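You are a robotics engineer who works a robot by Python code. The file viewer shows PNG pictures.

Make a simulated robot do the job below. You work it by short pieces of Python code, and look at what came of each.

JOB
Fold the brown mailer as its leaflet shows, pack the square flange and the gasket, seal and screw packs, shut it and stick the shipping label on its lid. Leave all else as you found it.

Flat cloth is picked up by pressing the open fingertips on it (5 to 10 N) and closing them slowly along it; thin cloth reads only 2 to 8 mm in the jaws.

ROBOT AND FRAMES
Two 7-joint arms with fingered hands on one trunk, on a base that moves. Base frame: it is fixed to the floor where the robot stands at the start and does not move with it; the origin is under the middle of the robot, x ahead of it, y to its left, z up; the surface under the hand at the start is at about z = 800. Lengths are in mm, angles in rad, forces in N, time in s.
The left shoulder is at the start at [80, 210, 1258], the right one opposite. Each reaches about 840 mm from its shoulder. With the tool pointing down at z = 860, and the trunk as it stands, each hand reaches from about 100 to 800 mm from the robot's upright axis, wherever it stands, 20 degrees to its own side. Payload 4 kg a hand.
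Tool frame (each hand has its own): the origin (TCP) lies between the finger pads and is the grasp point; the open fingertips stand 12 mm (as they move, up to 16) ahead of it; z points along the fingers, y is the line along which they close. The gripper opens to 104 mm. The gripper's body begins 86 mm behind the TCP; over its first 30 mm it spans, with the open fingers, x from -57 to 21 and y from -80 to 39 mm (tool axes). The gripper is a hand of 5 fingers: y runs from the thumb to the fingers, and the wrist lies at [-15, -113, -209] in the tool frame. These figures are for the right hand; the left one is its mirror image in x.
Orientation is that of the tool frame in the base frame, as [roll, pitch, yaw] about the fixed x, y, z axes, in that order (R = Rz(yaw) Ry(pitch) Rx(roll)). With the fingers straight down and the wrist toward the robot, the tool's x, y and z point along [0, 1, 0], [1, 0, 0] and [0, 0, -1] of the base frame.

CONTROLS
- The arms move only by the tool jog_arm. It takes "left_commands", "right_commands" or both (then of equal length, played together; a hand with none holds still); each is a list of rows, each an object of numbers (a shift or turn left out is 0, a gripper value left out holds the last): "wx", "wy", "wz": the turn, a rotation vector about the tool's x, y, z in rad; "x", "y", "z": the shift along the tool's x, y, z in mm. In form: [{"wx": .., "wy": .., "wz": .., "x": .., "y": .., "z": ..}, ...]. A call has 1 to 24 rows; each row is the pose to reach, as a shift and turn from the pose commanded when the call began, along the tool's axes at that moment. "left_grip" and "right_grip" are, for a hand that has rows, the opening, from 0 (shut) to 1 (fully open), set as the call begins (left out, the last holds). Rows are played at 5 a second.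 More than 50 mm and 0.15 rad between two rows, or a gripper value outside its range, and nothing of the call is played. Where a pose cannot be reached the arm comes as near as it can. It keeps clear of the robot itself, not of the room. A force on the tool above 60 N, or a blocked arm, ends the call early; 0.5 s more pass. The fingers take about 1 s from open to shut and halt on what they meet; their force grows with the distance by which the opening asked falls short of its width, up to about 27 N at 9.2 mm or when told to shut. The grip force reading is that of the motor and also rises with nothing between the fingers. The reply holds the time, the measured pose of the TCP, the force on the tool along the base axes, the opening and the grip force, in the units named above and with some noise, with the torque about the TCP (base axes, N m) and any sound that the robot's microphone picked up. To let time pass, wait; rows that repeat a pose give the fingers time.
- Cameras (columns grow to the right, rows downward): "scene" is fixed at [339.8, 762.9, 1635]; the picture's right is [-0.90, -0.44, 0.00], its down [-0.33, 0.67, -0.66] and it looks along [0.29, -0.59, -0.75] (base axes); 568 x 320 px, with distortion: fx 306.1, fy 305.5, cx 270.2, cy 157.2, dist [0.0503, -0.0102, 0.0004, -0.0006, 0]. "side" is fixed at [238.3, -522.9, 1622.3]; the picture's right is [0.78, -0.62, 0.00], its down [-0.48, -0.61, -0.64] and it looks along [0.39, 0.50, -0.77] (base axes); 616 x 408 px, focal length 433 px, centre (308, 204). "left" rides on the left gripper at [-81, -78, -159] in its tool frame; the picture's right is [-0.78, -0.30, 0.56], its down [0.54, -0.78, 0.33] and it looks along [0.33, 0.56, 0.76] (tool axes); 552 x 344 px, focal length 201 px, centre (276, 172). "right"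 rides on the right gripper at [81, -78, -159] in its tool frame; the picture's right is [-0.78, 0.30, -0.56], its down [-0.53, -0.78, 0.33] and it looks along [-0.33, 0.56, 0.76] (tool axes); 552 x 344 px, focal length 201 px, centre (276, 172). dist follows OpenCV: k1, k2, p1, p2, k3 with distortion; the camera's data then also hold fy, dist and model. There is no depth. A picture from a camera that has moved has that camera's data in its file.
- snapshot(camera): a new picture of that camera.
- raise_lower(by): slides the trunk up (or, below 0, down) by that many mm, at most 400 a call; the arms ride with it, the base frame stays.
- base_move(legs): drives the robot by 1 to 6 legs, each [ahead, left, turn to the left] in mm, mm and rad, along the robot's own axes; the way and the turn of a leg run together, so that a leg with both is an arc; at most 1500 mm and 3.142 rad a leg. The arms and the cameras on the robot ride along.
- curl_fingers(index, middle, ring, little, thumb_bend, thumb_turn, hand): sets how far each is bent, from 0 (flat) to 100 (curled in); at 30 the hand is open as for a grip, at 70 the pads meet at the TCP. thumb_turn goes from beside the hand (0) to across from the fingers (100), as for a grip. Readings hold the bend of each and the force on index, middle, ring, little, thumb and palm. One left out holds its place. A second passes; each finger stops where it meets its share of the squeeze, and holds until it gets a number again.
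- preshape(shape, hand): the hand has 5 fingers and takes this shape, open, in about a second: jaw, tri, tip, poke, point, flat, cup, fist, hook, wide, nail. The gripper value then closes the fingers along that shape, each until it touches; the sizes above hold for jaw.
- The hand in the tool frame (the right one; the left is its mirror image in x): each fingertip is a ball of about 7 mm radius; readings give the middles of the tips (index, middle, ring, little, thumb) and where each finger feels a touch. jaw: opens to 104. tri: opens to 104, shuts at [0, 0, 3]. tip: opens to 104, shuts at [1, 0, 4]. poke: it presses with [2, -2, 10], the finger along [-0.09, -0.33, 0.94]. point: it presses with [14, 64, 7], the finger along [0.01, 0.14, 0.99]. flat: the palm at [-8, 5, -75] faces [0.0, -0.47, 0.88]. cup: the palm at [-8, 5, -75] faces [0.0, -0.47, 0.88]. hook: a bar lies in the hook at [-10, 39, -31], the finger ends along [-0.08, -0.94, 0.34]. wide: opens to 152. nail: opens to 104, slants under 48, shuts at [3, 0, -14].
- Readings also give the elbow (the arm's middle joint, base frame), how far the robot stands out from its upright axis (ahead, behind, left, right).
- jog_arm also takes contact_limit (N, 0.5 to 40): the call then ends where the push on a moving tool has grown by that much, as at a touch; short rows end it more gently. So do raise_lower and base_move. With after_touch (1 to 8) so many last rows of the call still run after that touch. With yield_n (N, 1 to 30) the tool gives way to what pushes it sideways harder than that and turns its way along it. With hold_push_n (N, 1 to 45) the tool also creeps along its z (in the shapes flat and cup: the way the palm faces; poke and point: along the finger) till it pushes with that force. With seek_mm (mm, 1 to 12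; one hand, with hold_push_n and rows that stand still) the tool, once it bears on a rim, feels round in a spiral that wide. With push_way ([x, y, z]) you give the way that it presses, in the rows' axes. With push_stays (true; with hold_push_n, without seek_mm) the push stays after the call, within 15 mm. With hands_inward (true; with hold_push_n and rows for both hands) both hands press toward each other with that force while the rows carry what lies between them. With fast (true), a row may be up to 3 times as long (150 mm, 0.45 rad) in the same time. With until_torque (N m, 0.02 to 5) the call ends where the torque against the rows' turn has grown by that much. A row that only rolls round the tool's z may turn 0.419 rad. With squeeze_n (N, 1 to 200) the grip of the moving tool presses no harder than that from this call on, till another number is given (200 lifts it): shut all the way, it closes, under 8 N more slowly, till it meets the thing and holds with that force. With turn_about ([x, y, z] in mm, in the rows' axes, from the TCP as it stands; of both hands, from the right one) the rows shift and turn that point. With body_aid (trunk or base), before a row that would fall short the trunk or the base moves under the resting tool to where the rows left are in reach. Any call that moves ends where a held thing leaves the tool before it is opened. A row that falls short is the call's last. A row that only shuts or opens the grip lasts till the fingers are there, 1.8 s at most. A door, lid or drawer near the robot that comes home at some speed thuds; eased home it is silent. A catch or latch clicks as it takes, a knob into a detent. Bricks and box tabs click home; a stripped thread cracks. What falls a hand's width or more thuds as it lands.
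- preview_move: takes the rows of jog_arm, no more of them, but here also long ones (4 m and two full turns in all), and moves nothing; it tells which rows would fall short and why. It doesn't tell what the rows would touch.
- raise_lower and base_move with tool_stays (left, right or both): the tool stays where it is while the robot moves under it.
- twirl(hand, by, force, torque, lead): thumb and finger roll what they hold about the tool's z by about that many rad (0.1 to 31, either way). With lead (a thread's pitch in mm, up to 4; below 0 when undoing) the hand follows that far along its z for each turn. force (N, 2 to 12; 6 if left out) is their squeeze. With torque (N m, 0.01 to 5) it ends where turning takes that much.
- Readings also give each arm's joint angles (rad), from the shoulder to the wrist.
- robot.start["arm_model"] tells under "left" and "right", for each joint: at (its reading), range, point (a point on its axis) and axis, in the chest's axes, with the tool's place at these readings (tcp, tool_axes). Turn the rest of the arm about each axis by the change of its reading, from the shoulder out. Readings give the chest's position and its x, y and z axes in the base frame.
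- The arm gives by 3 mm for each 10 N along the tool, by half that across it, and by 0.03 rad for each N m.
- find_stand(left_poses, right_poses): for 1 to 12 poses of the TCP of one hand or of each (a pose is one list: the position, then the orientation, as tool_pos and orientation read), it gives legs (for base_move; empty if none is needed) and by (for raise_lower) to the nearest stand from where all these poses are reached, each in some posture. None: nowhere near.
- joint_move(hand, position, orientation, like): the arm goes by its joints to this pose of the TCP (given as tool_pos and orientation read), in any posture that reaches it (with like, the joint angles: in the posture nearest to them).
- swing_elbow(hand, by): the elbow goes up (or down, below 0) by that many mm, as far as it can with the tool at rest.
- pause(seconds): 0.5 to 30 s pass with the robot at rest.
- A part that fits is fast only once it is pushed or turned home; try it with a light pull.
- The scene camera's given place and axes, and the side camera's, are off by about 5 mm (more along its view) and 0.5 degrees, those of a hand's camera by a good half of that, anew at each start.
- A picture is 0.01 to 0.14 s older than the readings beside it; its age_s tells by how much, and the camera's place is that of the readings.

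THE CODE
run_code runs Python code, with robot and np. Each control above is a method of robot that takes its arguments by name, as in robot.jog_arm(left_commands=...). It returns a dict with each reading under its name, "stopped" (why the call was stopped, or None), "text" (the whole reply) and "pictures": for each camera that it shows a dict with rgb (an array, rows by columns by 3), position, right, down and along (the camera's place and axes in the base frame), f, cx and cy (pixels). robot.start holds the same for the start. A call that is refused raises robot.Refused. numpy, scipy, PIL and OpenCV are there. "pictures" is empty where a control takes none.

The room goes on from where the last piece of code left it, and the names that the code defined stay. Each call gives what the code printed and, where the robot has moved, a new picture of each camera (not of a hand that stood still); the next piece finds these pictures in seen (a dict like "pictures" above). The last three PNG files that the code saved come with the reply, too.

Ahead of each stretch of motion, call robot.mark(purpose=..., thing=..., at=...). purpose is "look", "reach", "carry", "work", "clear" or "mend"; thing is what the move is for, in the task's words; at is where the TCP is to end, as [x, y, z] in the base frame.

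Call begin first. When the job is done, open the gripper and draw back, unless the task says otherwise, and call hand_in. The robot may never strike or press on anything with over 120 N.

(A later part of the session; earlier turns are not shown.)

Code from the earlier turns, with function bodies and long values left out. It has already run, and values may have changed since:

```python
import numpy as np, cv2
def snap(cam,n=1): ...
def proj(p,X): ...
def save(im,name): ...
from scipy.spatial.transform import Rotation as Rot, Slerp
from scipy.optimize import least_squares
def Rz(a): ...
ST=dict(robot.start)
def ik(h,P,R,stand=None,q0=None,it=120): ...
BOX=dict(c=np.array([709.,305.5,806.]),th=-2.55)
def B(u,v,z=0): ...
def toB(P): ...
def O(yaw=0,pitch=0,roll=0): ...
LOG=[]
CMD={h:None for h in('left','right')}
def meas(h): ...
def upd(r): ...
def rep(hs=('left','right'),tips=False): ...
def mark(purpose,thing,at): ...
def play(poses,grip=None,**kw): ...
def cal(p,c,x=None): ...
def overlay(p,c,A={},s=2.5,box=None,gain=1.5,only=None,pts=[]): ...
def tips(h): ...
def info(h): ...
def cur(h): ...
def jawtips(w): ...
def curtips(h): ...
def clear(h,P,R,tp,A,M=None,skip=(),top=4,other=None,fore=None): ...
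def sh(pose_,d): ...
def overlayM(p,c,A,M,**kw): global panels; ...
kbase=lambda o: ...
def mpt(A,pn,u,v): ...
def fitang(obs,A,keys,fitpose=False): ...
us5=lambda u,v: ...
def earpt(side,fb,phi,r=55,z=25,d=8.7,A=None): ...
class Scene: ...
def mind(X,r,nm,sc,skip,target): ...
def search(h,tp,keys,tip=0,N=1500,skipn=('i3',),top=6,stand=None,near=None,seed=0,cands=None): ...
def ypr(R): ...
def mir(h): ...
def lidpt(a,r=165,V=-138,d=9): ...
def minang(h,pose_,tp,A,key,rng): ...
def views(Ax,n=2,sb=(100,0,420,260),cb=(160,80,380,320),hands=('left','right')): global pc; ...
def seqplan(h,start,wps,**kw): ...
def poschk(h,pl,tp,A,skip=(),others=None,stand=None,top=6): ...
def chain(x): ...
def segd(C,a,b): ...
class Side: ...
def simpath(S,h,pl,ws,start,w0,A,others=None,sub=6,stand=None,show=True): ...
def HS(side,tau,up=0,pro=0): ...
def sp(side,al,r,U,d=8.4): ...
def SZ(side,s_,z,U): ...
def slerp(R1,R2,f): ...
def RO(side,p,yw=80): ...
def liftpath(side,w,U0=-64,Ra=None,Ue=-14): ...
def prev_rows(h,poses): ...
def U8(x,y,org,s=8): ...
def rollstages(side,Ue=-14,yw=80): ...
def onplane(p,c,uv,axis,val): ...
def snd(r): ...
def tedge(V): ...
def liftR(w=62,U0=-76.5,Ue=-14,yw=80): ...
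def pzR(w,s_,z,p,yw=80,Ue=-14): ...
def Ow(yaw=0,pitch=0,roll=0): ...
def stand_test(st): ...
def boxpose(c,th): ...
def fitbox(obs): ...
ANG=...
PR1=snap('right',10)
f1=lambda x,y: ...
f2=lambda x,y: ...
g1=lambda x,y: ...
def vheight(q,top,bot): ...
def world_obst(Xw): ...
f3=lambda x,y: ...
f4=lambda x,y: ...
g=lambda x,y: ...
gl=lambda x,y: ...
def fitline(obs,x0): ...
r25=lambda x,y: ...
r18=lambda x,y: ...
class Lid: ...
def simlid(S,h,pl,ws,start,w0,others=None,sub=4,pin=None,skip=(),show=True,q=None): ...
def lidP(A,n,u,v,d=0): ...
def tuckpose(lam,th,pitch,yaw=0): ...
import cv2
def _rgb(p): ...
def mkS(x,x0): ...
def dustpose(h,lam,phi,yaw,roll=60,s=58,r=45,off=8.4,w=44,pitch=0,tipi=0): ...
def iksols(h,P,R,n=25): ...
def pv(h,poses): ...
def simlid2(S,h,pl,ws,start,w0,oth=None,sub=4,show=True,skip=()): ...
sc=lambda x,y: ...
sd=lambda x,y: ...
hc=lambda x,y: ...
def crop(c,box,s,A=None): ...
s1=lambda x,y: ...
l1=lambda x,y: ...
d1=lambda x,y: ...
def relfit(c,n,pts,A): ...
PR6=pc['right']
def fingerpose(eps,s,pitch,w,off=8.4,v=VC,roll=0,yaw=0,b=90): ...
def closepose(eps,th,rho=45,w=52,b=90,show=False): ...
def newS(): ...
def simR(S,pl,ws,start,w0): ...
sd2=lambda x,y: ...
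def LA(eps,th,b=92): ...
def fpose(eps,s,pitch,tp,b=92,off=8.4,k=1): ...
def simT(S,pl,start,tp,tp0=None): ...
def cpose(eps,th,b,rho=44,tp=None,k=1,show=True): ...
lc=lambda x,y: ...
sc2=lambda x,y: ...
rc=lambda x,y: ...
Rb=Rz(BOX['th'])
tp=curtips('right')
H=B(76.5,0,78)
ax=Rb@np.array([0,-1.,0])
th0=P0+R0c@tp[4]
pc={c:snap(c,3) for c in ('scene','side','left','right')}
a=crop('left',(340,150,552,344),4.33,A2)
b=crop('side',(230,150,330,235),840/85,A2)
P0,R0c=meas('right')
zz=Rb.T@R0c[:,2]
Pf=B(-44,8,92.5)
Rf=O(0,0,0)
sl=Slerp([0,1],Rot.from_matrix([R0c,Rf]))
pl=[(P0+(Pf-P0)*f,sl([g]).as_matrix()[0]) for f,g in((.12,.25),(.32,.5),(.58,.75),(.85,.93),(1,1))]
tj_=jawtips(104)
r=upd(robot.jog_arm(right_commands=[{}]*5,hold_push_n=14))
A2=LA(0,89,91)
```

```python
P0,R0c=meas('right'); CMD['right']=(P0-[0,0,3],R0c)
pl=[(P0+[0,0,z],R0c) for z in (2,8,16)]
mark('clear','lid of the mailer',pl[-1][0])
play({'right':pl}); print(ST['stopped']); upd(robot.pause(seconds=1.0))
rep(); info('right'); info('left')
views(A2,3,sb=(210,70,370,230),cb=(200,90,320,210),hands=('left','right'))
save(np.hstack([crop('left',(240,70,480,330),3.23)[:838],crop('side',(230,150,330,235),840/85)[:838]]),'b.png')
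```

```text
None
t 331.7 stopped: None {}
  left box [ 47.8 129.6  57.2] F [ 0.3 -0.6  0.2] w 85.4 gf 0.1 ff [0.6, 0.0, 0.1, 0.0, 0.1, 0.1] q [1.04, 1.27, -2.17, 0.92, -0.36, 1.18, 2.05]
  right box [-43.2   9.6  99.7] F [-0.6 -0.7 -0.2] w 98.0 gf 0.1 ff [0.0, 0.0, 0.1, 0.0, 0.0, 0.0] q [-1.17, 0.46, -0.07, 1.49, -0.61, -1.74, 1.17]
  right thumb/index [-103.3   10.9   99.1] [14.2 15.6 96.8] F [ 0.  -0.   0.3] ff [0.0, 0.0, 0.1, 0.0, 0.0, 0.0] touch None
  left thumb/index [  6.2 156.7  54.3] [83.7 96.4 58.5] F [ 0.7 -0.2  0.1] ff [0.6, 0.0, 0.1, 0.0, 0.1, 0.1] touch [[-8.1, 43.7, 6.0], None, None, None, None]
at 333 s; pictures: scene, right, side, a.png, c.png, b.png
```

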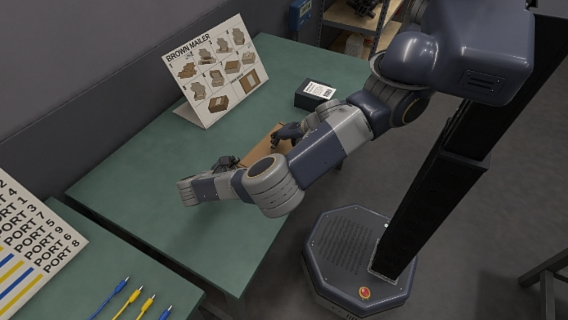

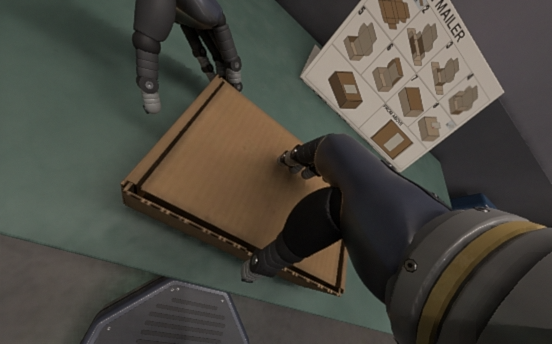

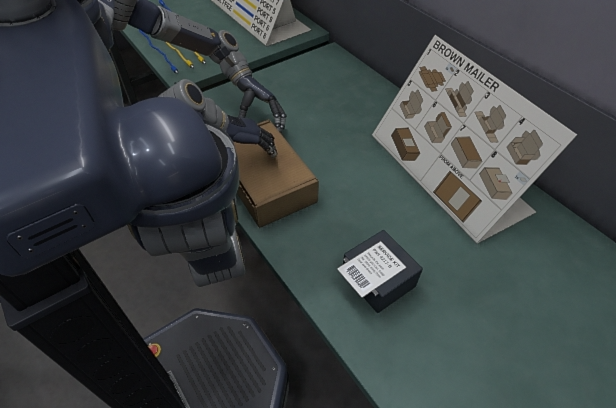

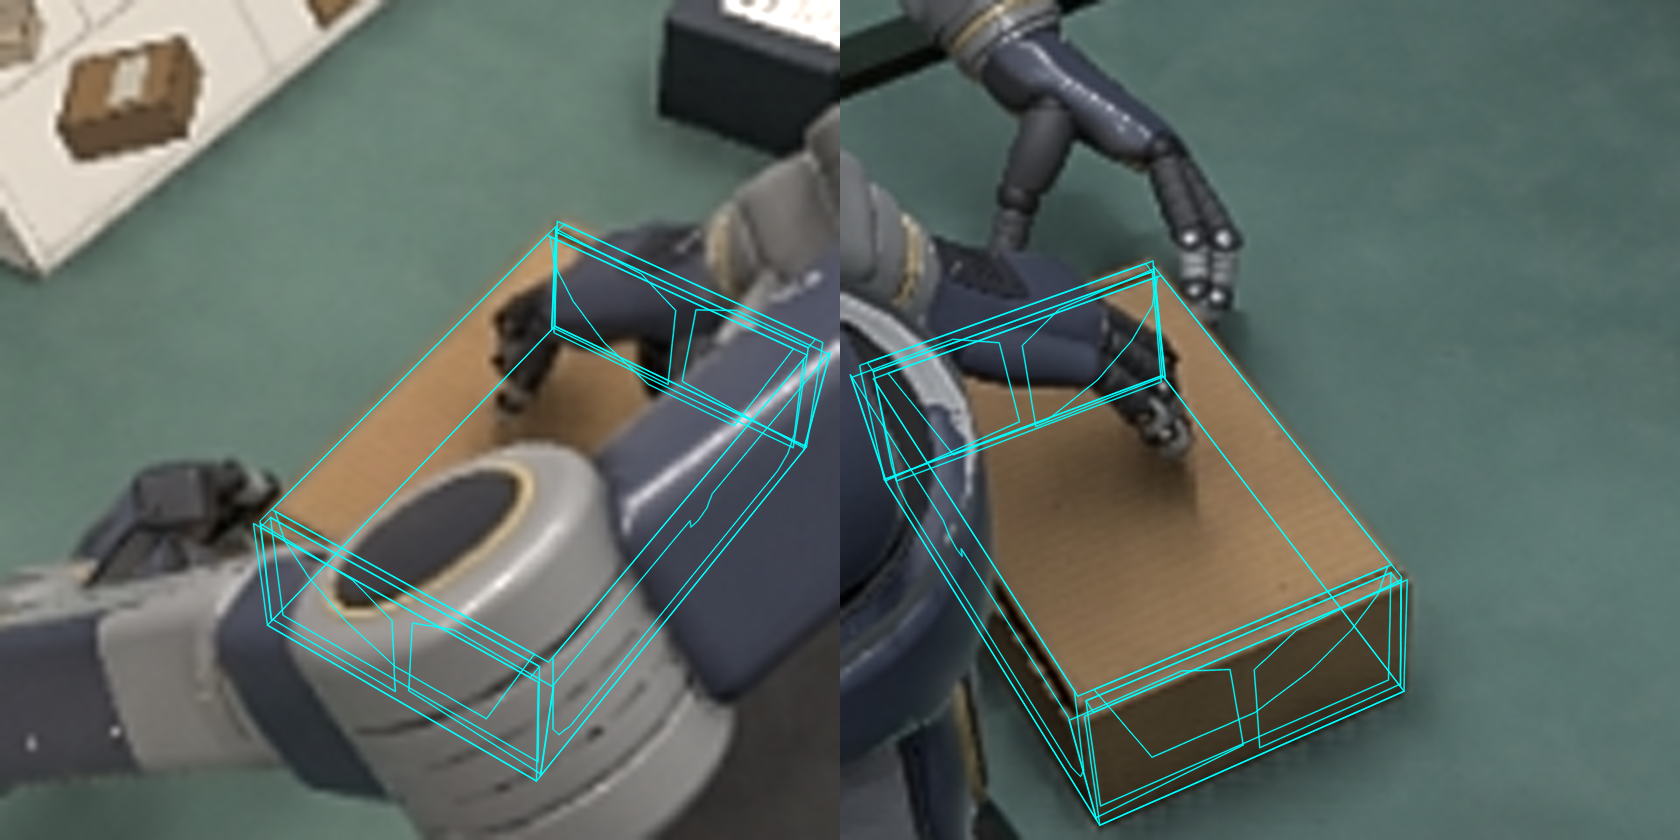

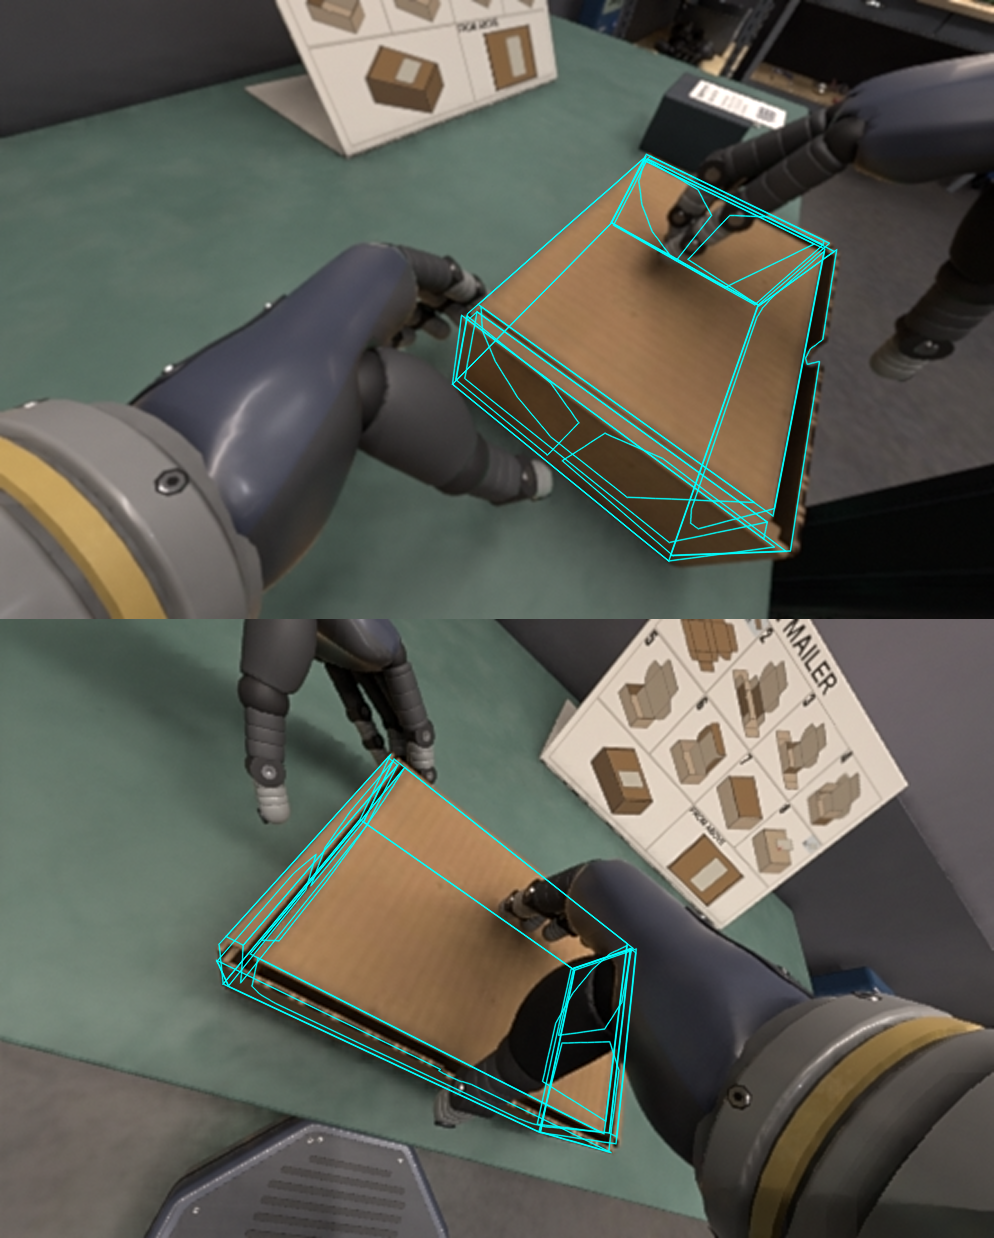

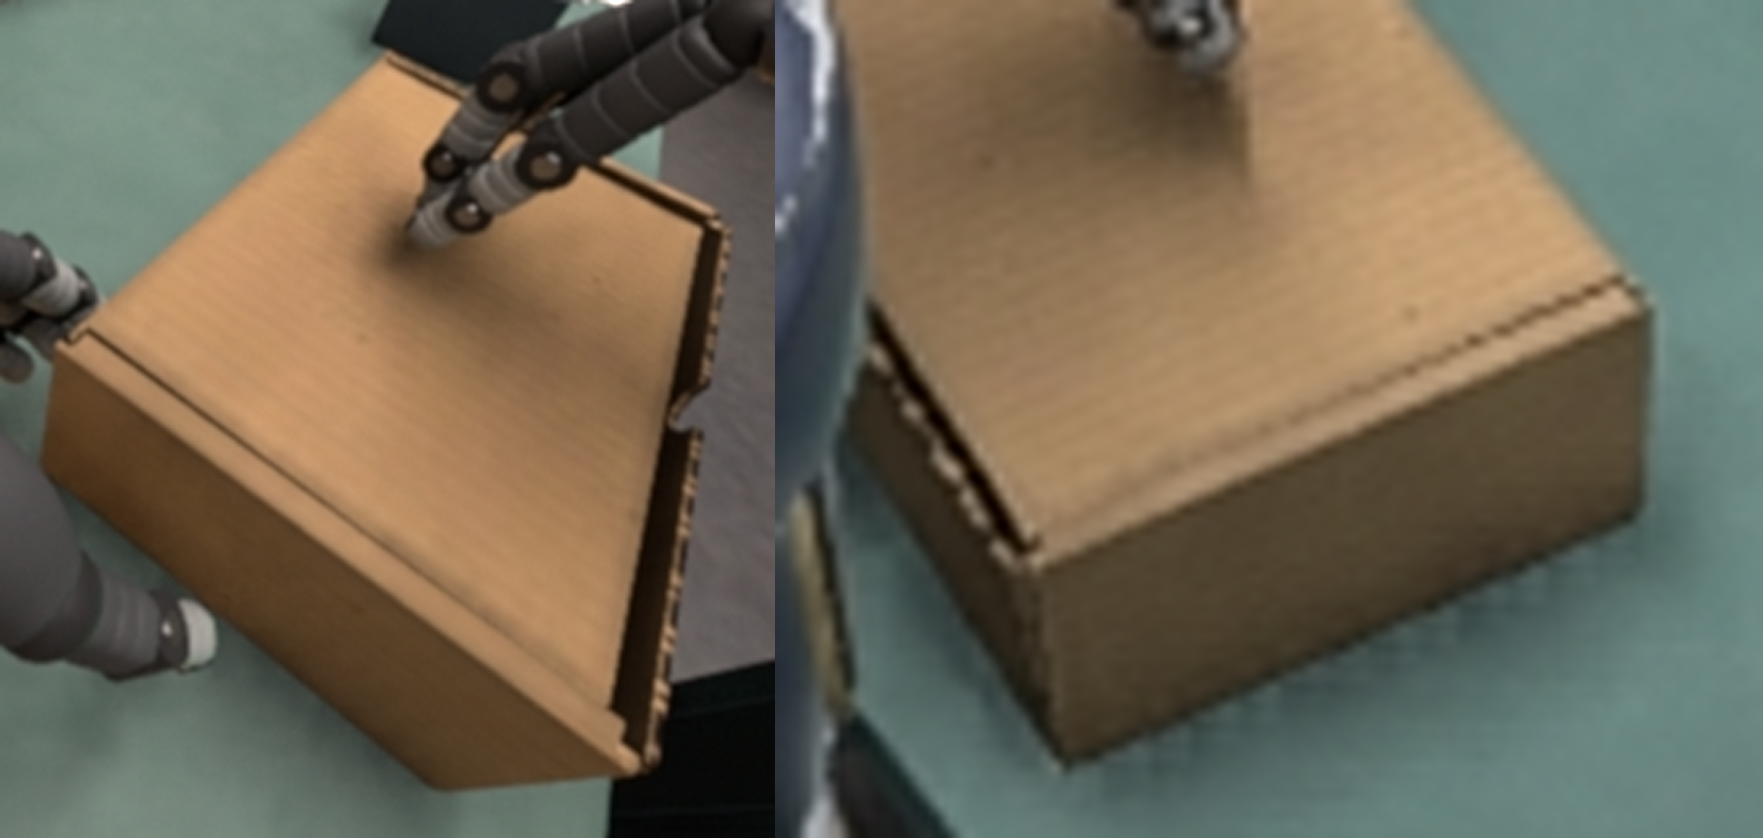

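```python
im=np.asarray(PR6['rgb'],np.float32)
x0,y0,x1,y1=318,85,448,145
big=cv2.resize(im[y0:y1,x0:x1],None,fx=12,fy=12,interpolation=cv2.INTER_CUBIC)*1.2
big2=cv2.resize(im[10:95,375:470],None,fx=8.47,fy=8.47,interpolation=cv2.INTER_CUBIC)*1.2
save(big,'a.png'); save(big2,'b.png')
a=crop('side',(320,215,440,325),7.6); b=crop('scene',(285,70,345,125),15.2); 
r1=cv2.resize(np.asarray(PR1['rgb'],np.float32),None,fx=1.6,fy=1.6,interpolation=cv2.INTER_CUBIC)*1.3
c_=crop('left',(345,30,445,100),7.86)
top=np.hstack([a[:836],b[:836]]); bot=np.hstack([r1[:550],c_[:550]]); W=max(top.shape[1],bot.shape[1])
pad=lambda m:np.pad(m,((0,0),(0,W-m.shape[1]),(0,0)))
save(np.vstack([pad(top),pad(bot)]),'c.png')
```

```text
at 333 s; pictures: a.png, b.png, c.png
```

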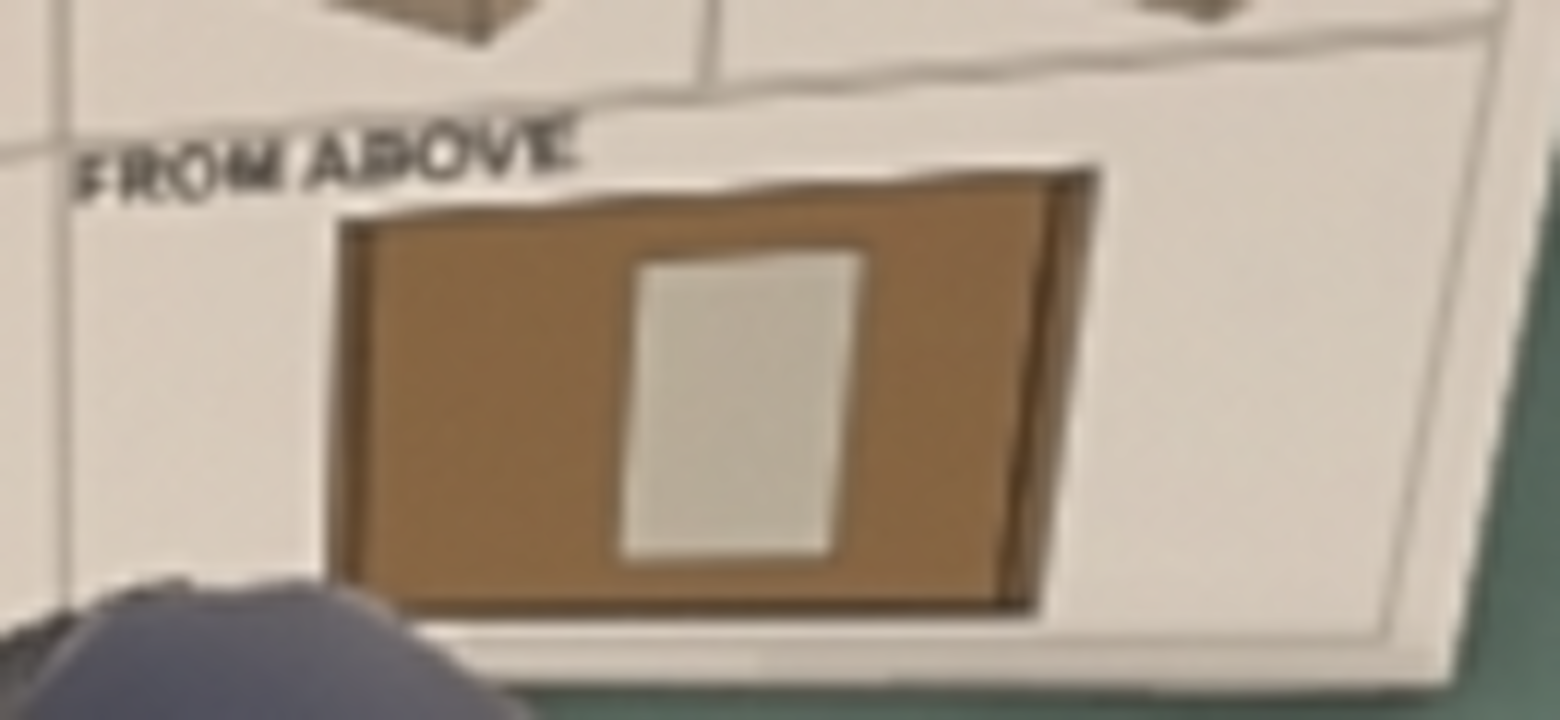

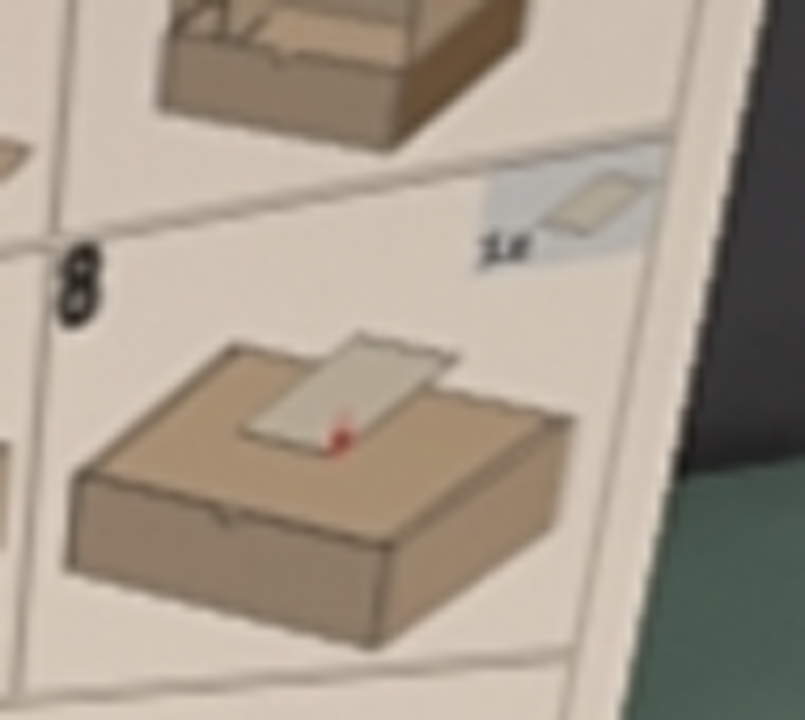

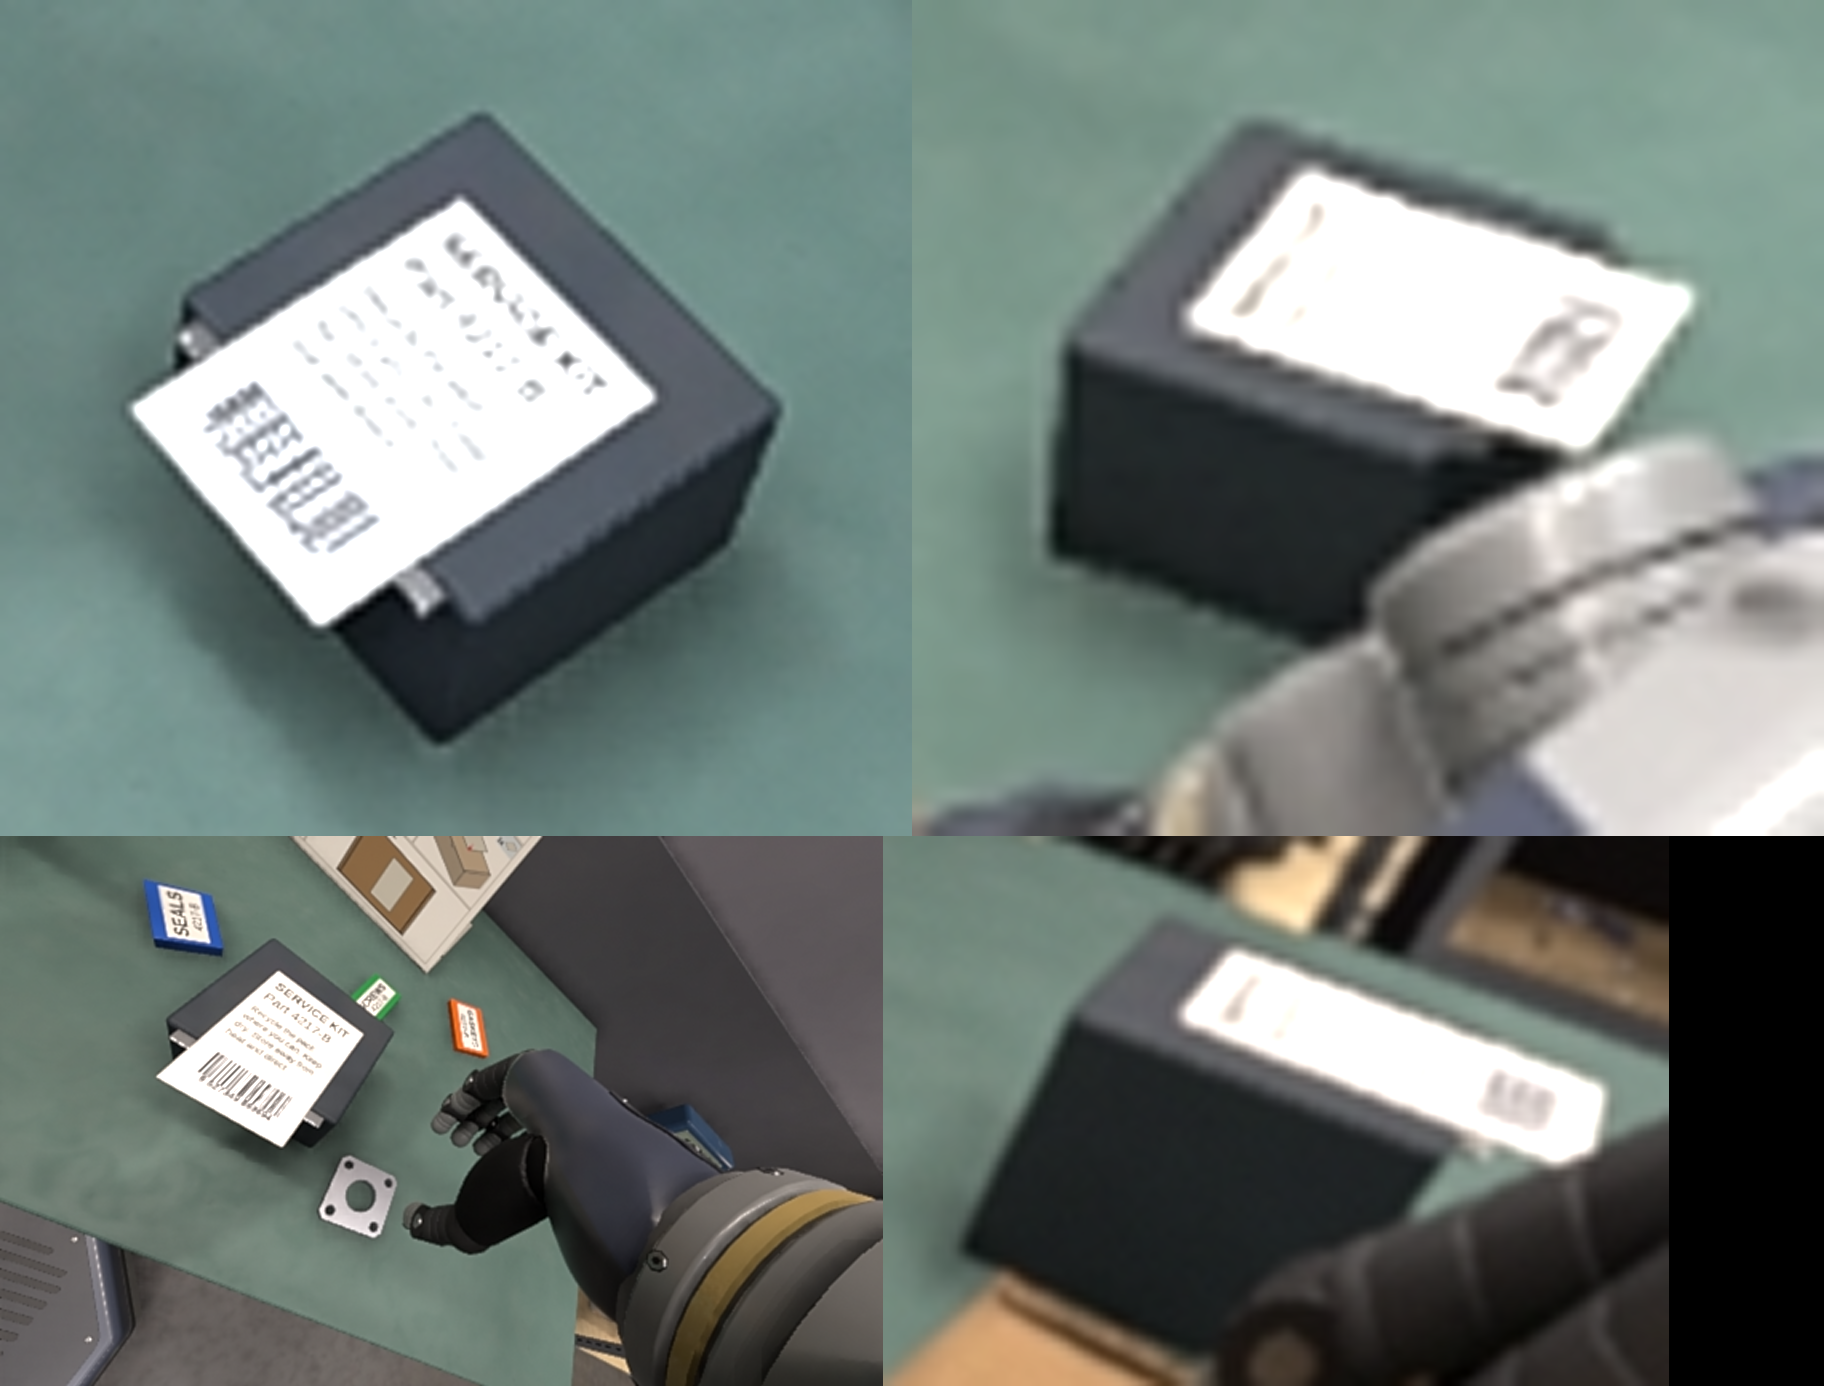

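```python
Hm=cv2.getPerspectiveTransform(np.float32([(338,220),(1100,166),(1037,618),(326,622)]),np.float32([(80.6,127.5),(80.6,-127.5),(-80.6,-127.5),(-80.6,127.5)]))
q=cv2.perspectiveTransform(np.float32([[(633,258),(866,247),(836,558),(617,564)]]),Hm)[0]; print(q.round(1),q.mean(0))
s2=lambda x,y:U8(x,y,(320,215),7.6); c2=lambda x,y:U8(x-912,y,(285,70),15.2); r2=lambda x,y:U8(x,y-836,(0,0),1.6); l2=lambda x,y:U8(x-883,y-836,(345,30),7.86)
OB={'BL':[s2(462,197),c2(1186,327),r2(277,971),l2(1180,1020)],'BR':[s2(659,398),c2(1308,170),r2(364,1025),l2(1233,950)],
    'FR':[s2(321,631),c2(1697,291),r2(285,1146),l2(1606,1087)],'FL':[s2(127,409),c2(1582,455),r2(156,1077),None]}
cams=[cal(pc['side'],'side'),cal(pc['scene'],'scene'),cal(PR1,'right'),cal(pc['left'],'left')]
LB={}
for k,o in OB.items():
    f=lambda X:np.concatenate([proj(c,X)-u for c,u in zip(cams,o) if u is not None])
    s=least_squares(f,[620,-250,874]); LB[k]=s.x; print(k,s.x.round(1),np.round(s.fun,1))
print('len',np.linalg.norm(LB['BL']-LB['FL']),np.linalg.norm(LB['BR']-LB['FR']),'wid',np.linalg.norm(LB['BL']-LB['BR']),np.linalg.norm(LB['FL']-LB['FR']))
dv=(LB['BL']+LB['BR']-LB['FL']-LB['FR'])/2; print(np.degrees(np.arctan2(dv[1],dv[0])),dv)
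```

```text
[[ 59.2  20.2]
 [ 58.  -57.6]
 [-56.8 -58.7]
 [-57.9  17.9]] [  0.6 -19.6]
BL [ 681.2 -217.4  874.2] [-0.9  0.3 -0.2 -0.1  0.   0.3 -0.7 -1. ]
BR [ 679.7 -292.4  877.4] [-0.7 -2.5 -1.1 -0.1 -0.2  2.7 -1.3 -1.9]
FR [ 563.2 -288.9  875.4] [-0.3 -1.  -0.4 -0.  -0.2  1.2 -1.4 -1.2]
FL [ 567.7 -210.9  873.7] [ 0.1 -0.5 -0.2  0.  -0.   0.3]
len 113.68005240210991 116.58683606171498 wid 75.04926886999593 78.10745804847895
-2.4784267751078044 [115.   -5.    1.2]
at 333 s; pictures: none, as the robot has not moved
```

```python
ANG.update(LA(0,89,90))
LY=-3.0; eL=np.array([np.cos(np.radians(LY)),np.sin(np.radians(LY)),0]); Ledge=(LB['FL']+LB['FR'])/2; Ledge[2]=874.5
for pit in (70,62):
    Rg=Ow(LY,pit); Pg=Ledge+13*eL+[0,0,.5]; pre=(Pg-42*eL+[0,0,2],Rg)
    w=[(B(-55,-20,135),O(0,10)),(B(-70,-200,140),O(2,38)),(pre[0]+[-6,25,22],Ow(LY,pit-6)),pre]
    p=seqplan('right',cur('right'),w)
    print(pit,len(p),pv('right',p+[(Pg,Rg)]))
    print('  ',[clear('right',*q,jawtips(max(34,104-20*(i+1))),ANG,top=1)[0] for i,q in enumerate(p+[(Pg,Rg)])])
    q=None
    for a in (p+[(Pg,Rg)])[::2]:
        s=ik('right',*a,None,q0=q,it=50); q=s['q']; print('    ',a[0].round(),np.round(q,2).tolist(),'%.2f'%s['margin'],s['elbow'].round(),s['wrist'].round())
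```

```text
70 12 every row is in reach
   [(28, 'f', 't3'), (39, 'f', 't3'), (39, 'f', 't3'), (40, 'f', 't3'), (43, 'sR', 't3'), (68, 'pR', 't3'), (101, 'pR', 't3'), (86, 'holder', 'r3'), (60, 'holder', 't3'), (37, 'holder', 't3'), (28, 'holder', 'i3'), (19, 'holder', 'i3'), (9, 'holder', 't3')]
     [580. 138. 917.] [-1.27, 0.44, 0.02, 1.55, -0.71, -1.75, 1.14] 0.26 [ 355. -106.  978.] [ 452.  142. 1118.]
     [555.  77. 938.] [-1.29, 0.19, -0.13, 1.81, -0.96, -1.77, 1.2] 0.24 [ 332. -175.  960.] [ 381.   86. 1101.]
     [534.  -3. 940.] [-1.07, -0.18, -0.43, 2.0, -1.25, -1.66, 1.32] 0.35 [ 288. -273.  967.] [ 331.    8. 1064.]
     [528. -85. 939.] [-0.97, -0.61, -0.4, 2.06, -1.62, -1.37, 1.62] 0.51 [ 211. -362. 1023.] [ 303.  -76. 1017.]
     [ 529. -165.  922.] [-1.11, -0.86, -0.18, 1.92, -1.86, -1.37, 2.09] 0.29 [ 203. -420. 1078.] [ 292. -162.  951.]
     [ 533. -239.  887.] [-1.19, -0.88, -0.02, 1.56, -2.02, -1.56, 2.5] 0.28 [ 218. -430. 1082.] [ 296. -241.  862.]
     [ 578. -251.  875.] [-1.27, -0.8, 0.14, 1.45, -2.0, -1.51, 2.58] 0.35 [ 236. -423. 1064.] [ 343. -253.  840.]
62 12 every row is in reach
   [(28, 'f', 't3'), (39, 'f', 't3'), (39, 'f', 't3'), (40, 'f', 't3'), (43, 'sR', 't3'), (68, 'pR', 't3'), (101, 'pR', 't3'), (85, 'holder', 'r3'), (61, 'holder', 'r3'), (40, 'holder', 't3'), (25, 'holder', 'i3'), (16, 'holder', 'i3'), (8, 'holder', 't3')]
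     [580. 138. 917.] [-1.27, 0.44, 0.02, 1.55, -0.71, -1.75, 1.14] 0.26 [ 355. -106.  978.] [ 452.  142. 1118.]
     [555.  77. 938.] [-1.29, 0.19, -0.13, 1.81, -0.96, -1.77, 1.2] 0.24 [ 332. -175.  960.] [ 381.   86. 1101.]
     [534.  -3. 940.] [-1.07, -0.18, -0.43, 2.0, -1.25, -1.66, 1.32] 0.35 [ 288. -273.  967.] [ 331.    8. 1064.]
     [528. -85. 939.] [-0.96, -0.61, -0.4, 2.07, -1.59, -1.36, 1.6] 0.49 [ 210. -362. 1023.] [ 305.  -76. 1022.]
     [ 529. -165.  922.] [-1.1, -0.89, -0.17, 2.0, -1.78, -1.3, 2.03] 0.26 [ 199. -424. 1085.] [ 296. -163.  972.]
     [ 533. -239.  887.] [-1.2, -0.96, -0.03, 1.7, -1.92, -1.44, 2.44] 0.19 [ 213. -443. 1103.] [ 295. -241.  895.]
     [ 578. -251.  875.] [-1.24, -0.88, 0.13, 1.6, -1.92, -1.35, 2.51] 0.27 [ 225. -434. 1083.] [ 340. -253.  873.]
at 335 s; pictures: scene, side
```

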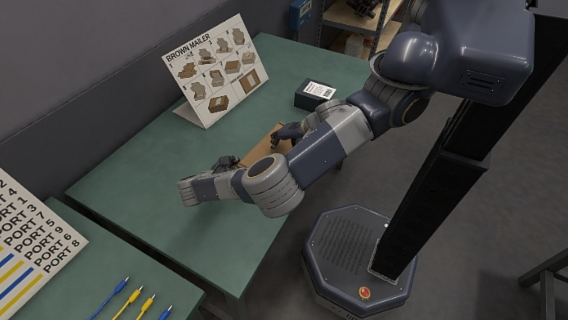

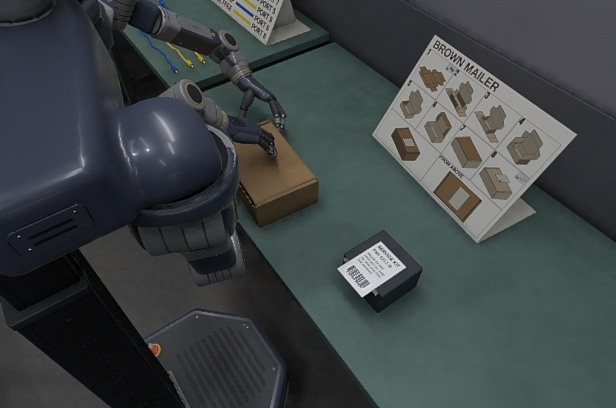

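```python
pit=70
Rg=Ow(LY,pit); Pg=Ledge+13*eL+[0,0,.5]; pre=(Pg-42*eL+[0,0,2],Rg)
w=[(B(-55,-20,135),O(0,10)),(B(-70,-200,140),O(2,38)),(pre[0]+[-6,25,22],Ow(LY,pit-6)),pre]
pT=seqplan('right',cur('right'),w)
Pl=(B(-43,-19.6,102),O(0,pit))
pC=seqplan('right',(Pg,Rg),[(Pg+[0,0,70],Rg),(B(-43,-200,160),O(3,pit)),(B(-43,-30,150),O(0,pit)),Pl,(B(-80,-19.6,104),O(0,pit))])
print(len(pC),pv('right',pT+[(Pg,Rg)]+pC))
q=None
for a in (pT+[(Pg,Rg)]+pC):
    s=ik('right',*a,None,q0=q,it=40); q=s['q']
    if any(a is b for b in pC): print('    ',a[0].round(),np.round(q,2).tolist(),'%.2f'%s['margin'],s['elbow'].round(),s['wrist'].round(),clear('right',*a,jawtips(2),ANG,top=2,fore=s))
```

```text
14 every row is in reach
     [ 578. -251.  895.] [-1.25, -0.85, 0.14, 1.55, -2.0, -1.48, 2.54] 0.30 [ 230. -430. 1076.] [ 343. -253.  860.] [(-3, 'holder', 't3'), (69, 'table', 't2')]
     [ 578. -251.  936.] [-1.22, -0.94, 0.15, 1.72, -2.01, -1.42, 2.48] 0.21 [ 216. -441. 1098.] [ 343. -253.  901.] [(34, 'holder', 't2'), (108, 'table', 'wrist')]
     [ 573. -221.  953.] [-1.18, -0.91, 0.09, 1.8, -2.02, -1.41, 2.36] 0.25 [ 211. -433. 1089.] [ 337. -221.  918.] [(51, 'holder', 't2'), (125, 'table', 'wrist')]
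     [ 567. -182.  956.] [-1.16, -0.81, -0.01, 1.81, -2.03, -1.43, 2.23] 0.34 [ 215. -415. 1066.] [ 331. -179.  921.] [(62, 'holder', 't2'), (130, 'table', 't2')]
     [ 562. -141.  958.] [-1.12, -0.7, -0.1, 1.79, -2.05, -1.45, 2.11] 0.45 [ 220. -392. 1042.] [ 326. -137.  923.] [(88, 'holder', 't2'), (132, 'table', 't2')]
     [ 557. -101.  960.] [-1.07, -0.58, -0.21, 1.75, -2.06, -1.47, 2.01] 0.54 [ 227. -364. 1018.] [321. -95. 925.] [(112, 'holder', 'l3'), (120, 'pR', 't2')]
     [555. -61. 960.] [-1.0, -0.45, -0.33, 1.69, -2.06, -1.5, 1.92] 0.51 [ 237. -332.  997.] [319. -52. 925.] [(88, 'pR', 't2'), (88, 'sR', 't2')]
     [558. -20. 960.] [-0.92, -0.31, -0.47, 1.6, -2.03, -1.54, 1.84] 0.47 [ 255. -297.  978.] [322.  -9. 925.] [(62, 'pR', 't2'), (62, 'sR', 't2')]
     [564.  20. 959.] [-0.84, -0.15, -0.62, 1.49, -1.96, -1.61, 1.77] 0.40 [ 283. -261.  965.] [328.  33. 924.] [(53, 'dR', 't2'), (53, 'iR', 't2')]
     [571.  60. 957.] [-0.87, 0.03, -0.71, 1.36, -1.83, -1.71, 1.73] 0.30 [ 323. -222.  958.] [336.  76. 922.] [(51, 'lid', 't2'), (52, 'tuck', 't2')]
     [579.  99. 952.] [-1.06, 0.2, -0.61, 1.19, -1.72, -1.78, 1.73] 0.22 [ 350. -179.  961.] [344. 119. 917.] [(47, 'lid', 't2'), (47, 'tuck', 't2')]
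     [582. 114. 919.] [-1.22, 0.27, -0.45, 0.99, -1.68, -1.81, 1.86] 0.20 [ 350. -155.  964.] [347. 135. 884.] [(13, 'lid', 't2'), (15, 'tuck', 't2')]
     [560. 122. 903.] [-1.38, 0.3, -0.35, 0.88, -1.67, -1.87, 1.91] 0.14 [ 341. -141.  966.] [325. 142. 868.] [(-2, 'f', 't2'), (3, 'lid', 't3')]
     [546. 123. 904.] [-1.45, 0.3, -0.3, 0.88, -1.67, -1.89, 1.9] 0.11 [ 336. -140.  966.] [311. 144. 869.] [(6, 'f', 't3'), (8, 'lid', 't3')]
at 337 s; pictures: scene, side
```

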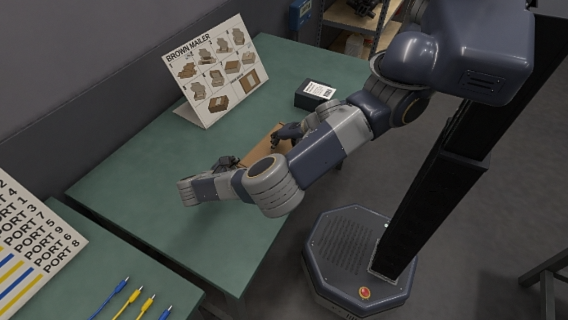

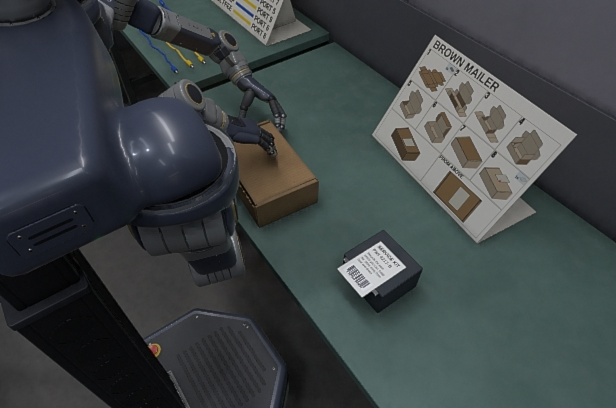

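```python
mark('reach','shipping label',pre[0])
play({'right':pT},grip={'right':0.33}); rep()
P,R=meas('right'); print(P,pre[0],ypr(R) if False else ST['right_orientation'])
pc={c:snap(c,3) for c in ('scene','side','left','right')}
def showlab(c,box,s,pts):
    return overlay(pc[c],c,None,s=s,box=box,gain=1.0,pts=[toB(p) for p in pts])
pts=list(LB.values())
save(showlab('right',(0,0,552,344),3,pts),'a.png')
save(np.hstack([showlab('side',(270,200,450,340),6,pts)[:838],crop('side',(200,110,340,250),6)[:838]]),'c.png')
```

```text
t 340.1 stopped: None {}
  left box [ 48.5 128.7  56.3] F [ 0.3  0.3 -1.3] w 84.8 gf 0.1 ff [0.8, 0.0, 0.0, 0.0, 0.1, 0.0] q [1.04, 1.27, -2.17, 0.92, -0.36, 1.19, 2.05]
  right box [ -33.7 -388.9   77.9] F [-0.6  0.4  0.4] w 35.9 gf 0.1 ff [0.0, 0.0, 0.1, 0.0, 0.1, 0.0] q [-1.44, -0.85, -0.04, 1.47, -1.84, -1.78, 2.5]
[ 535.7 -249.1  877.9] [ 536.5 -248.4  877. ] [1.922, -0.002, 1.523]
at 340 s; pictures: scene, right, side, a.png, c.png
```

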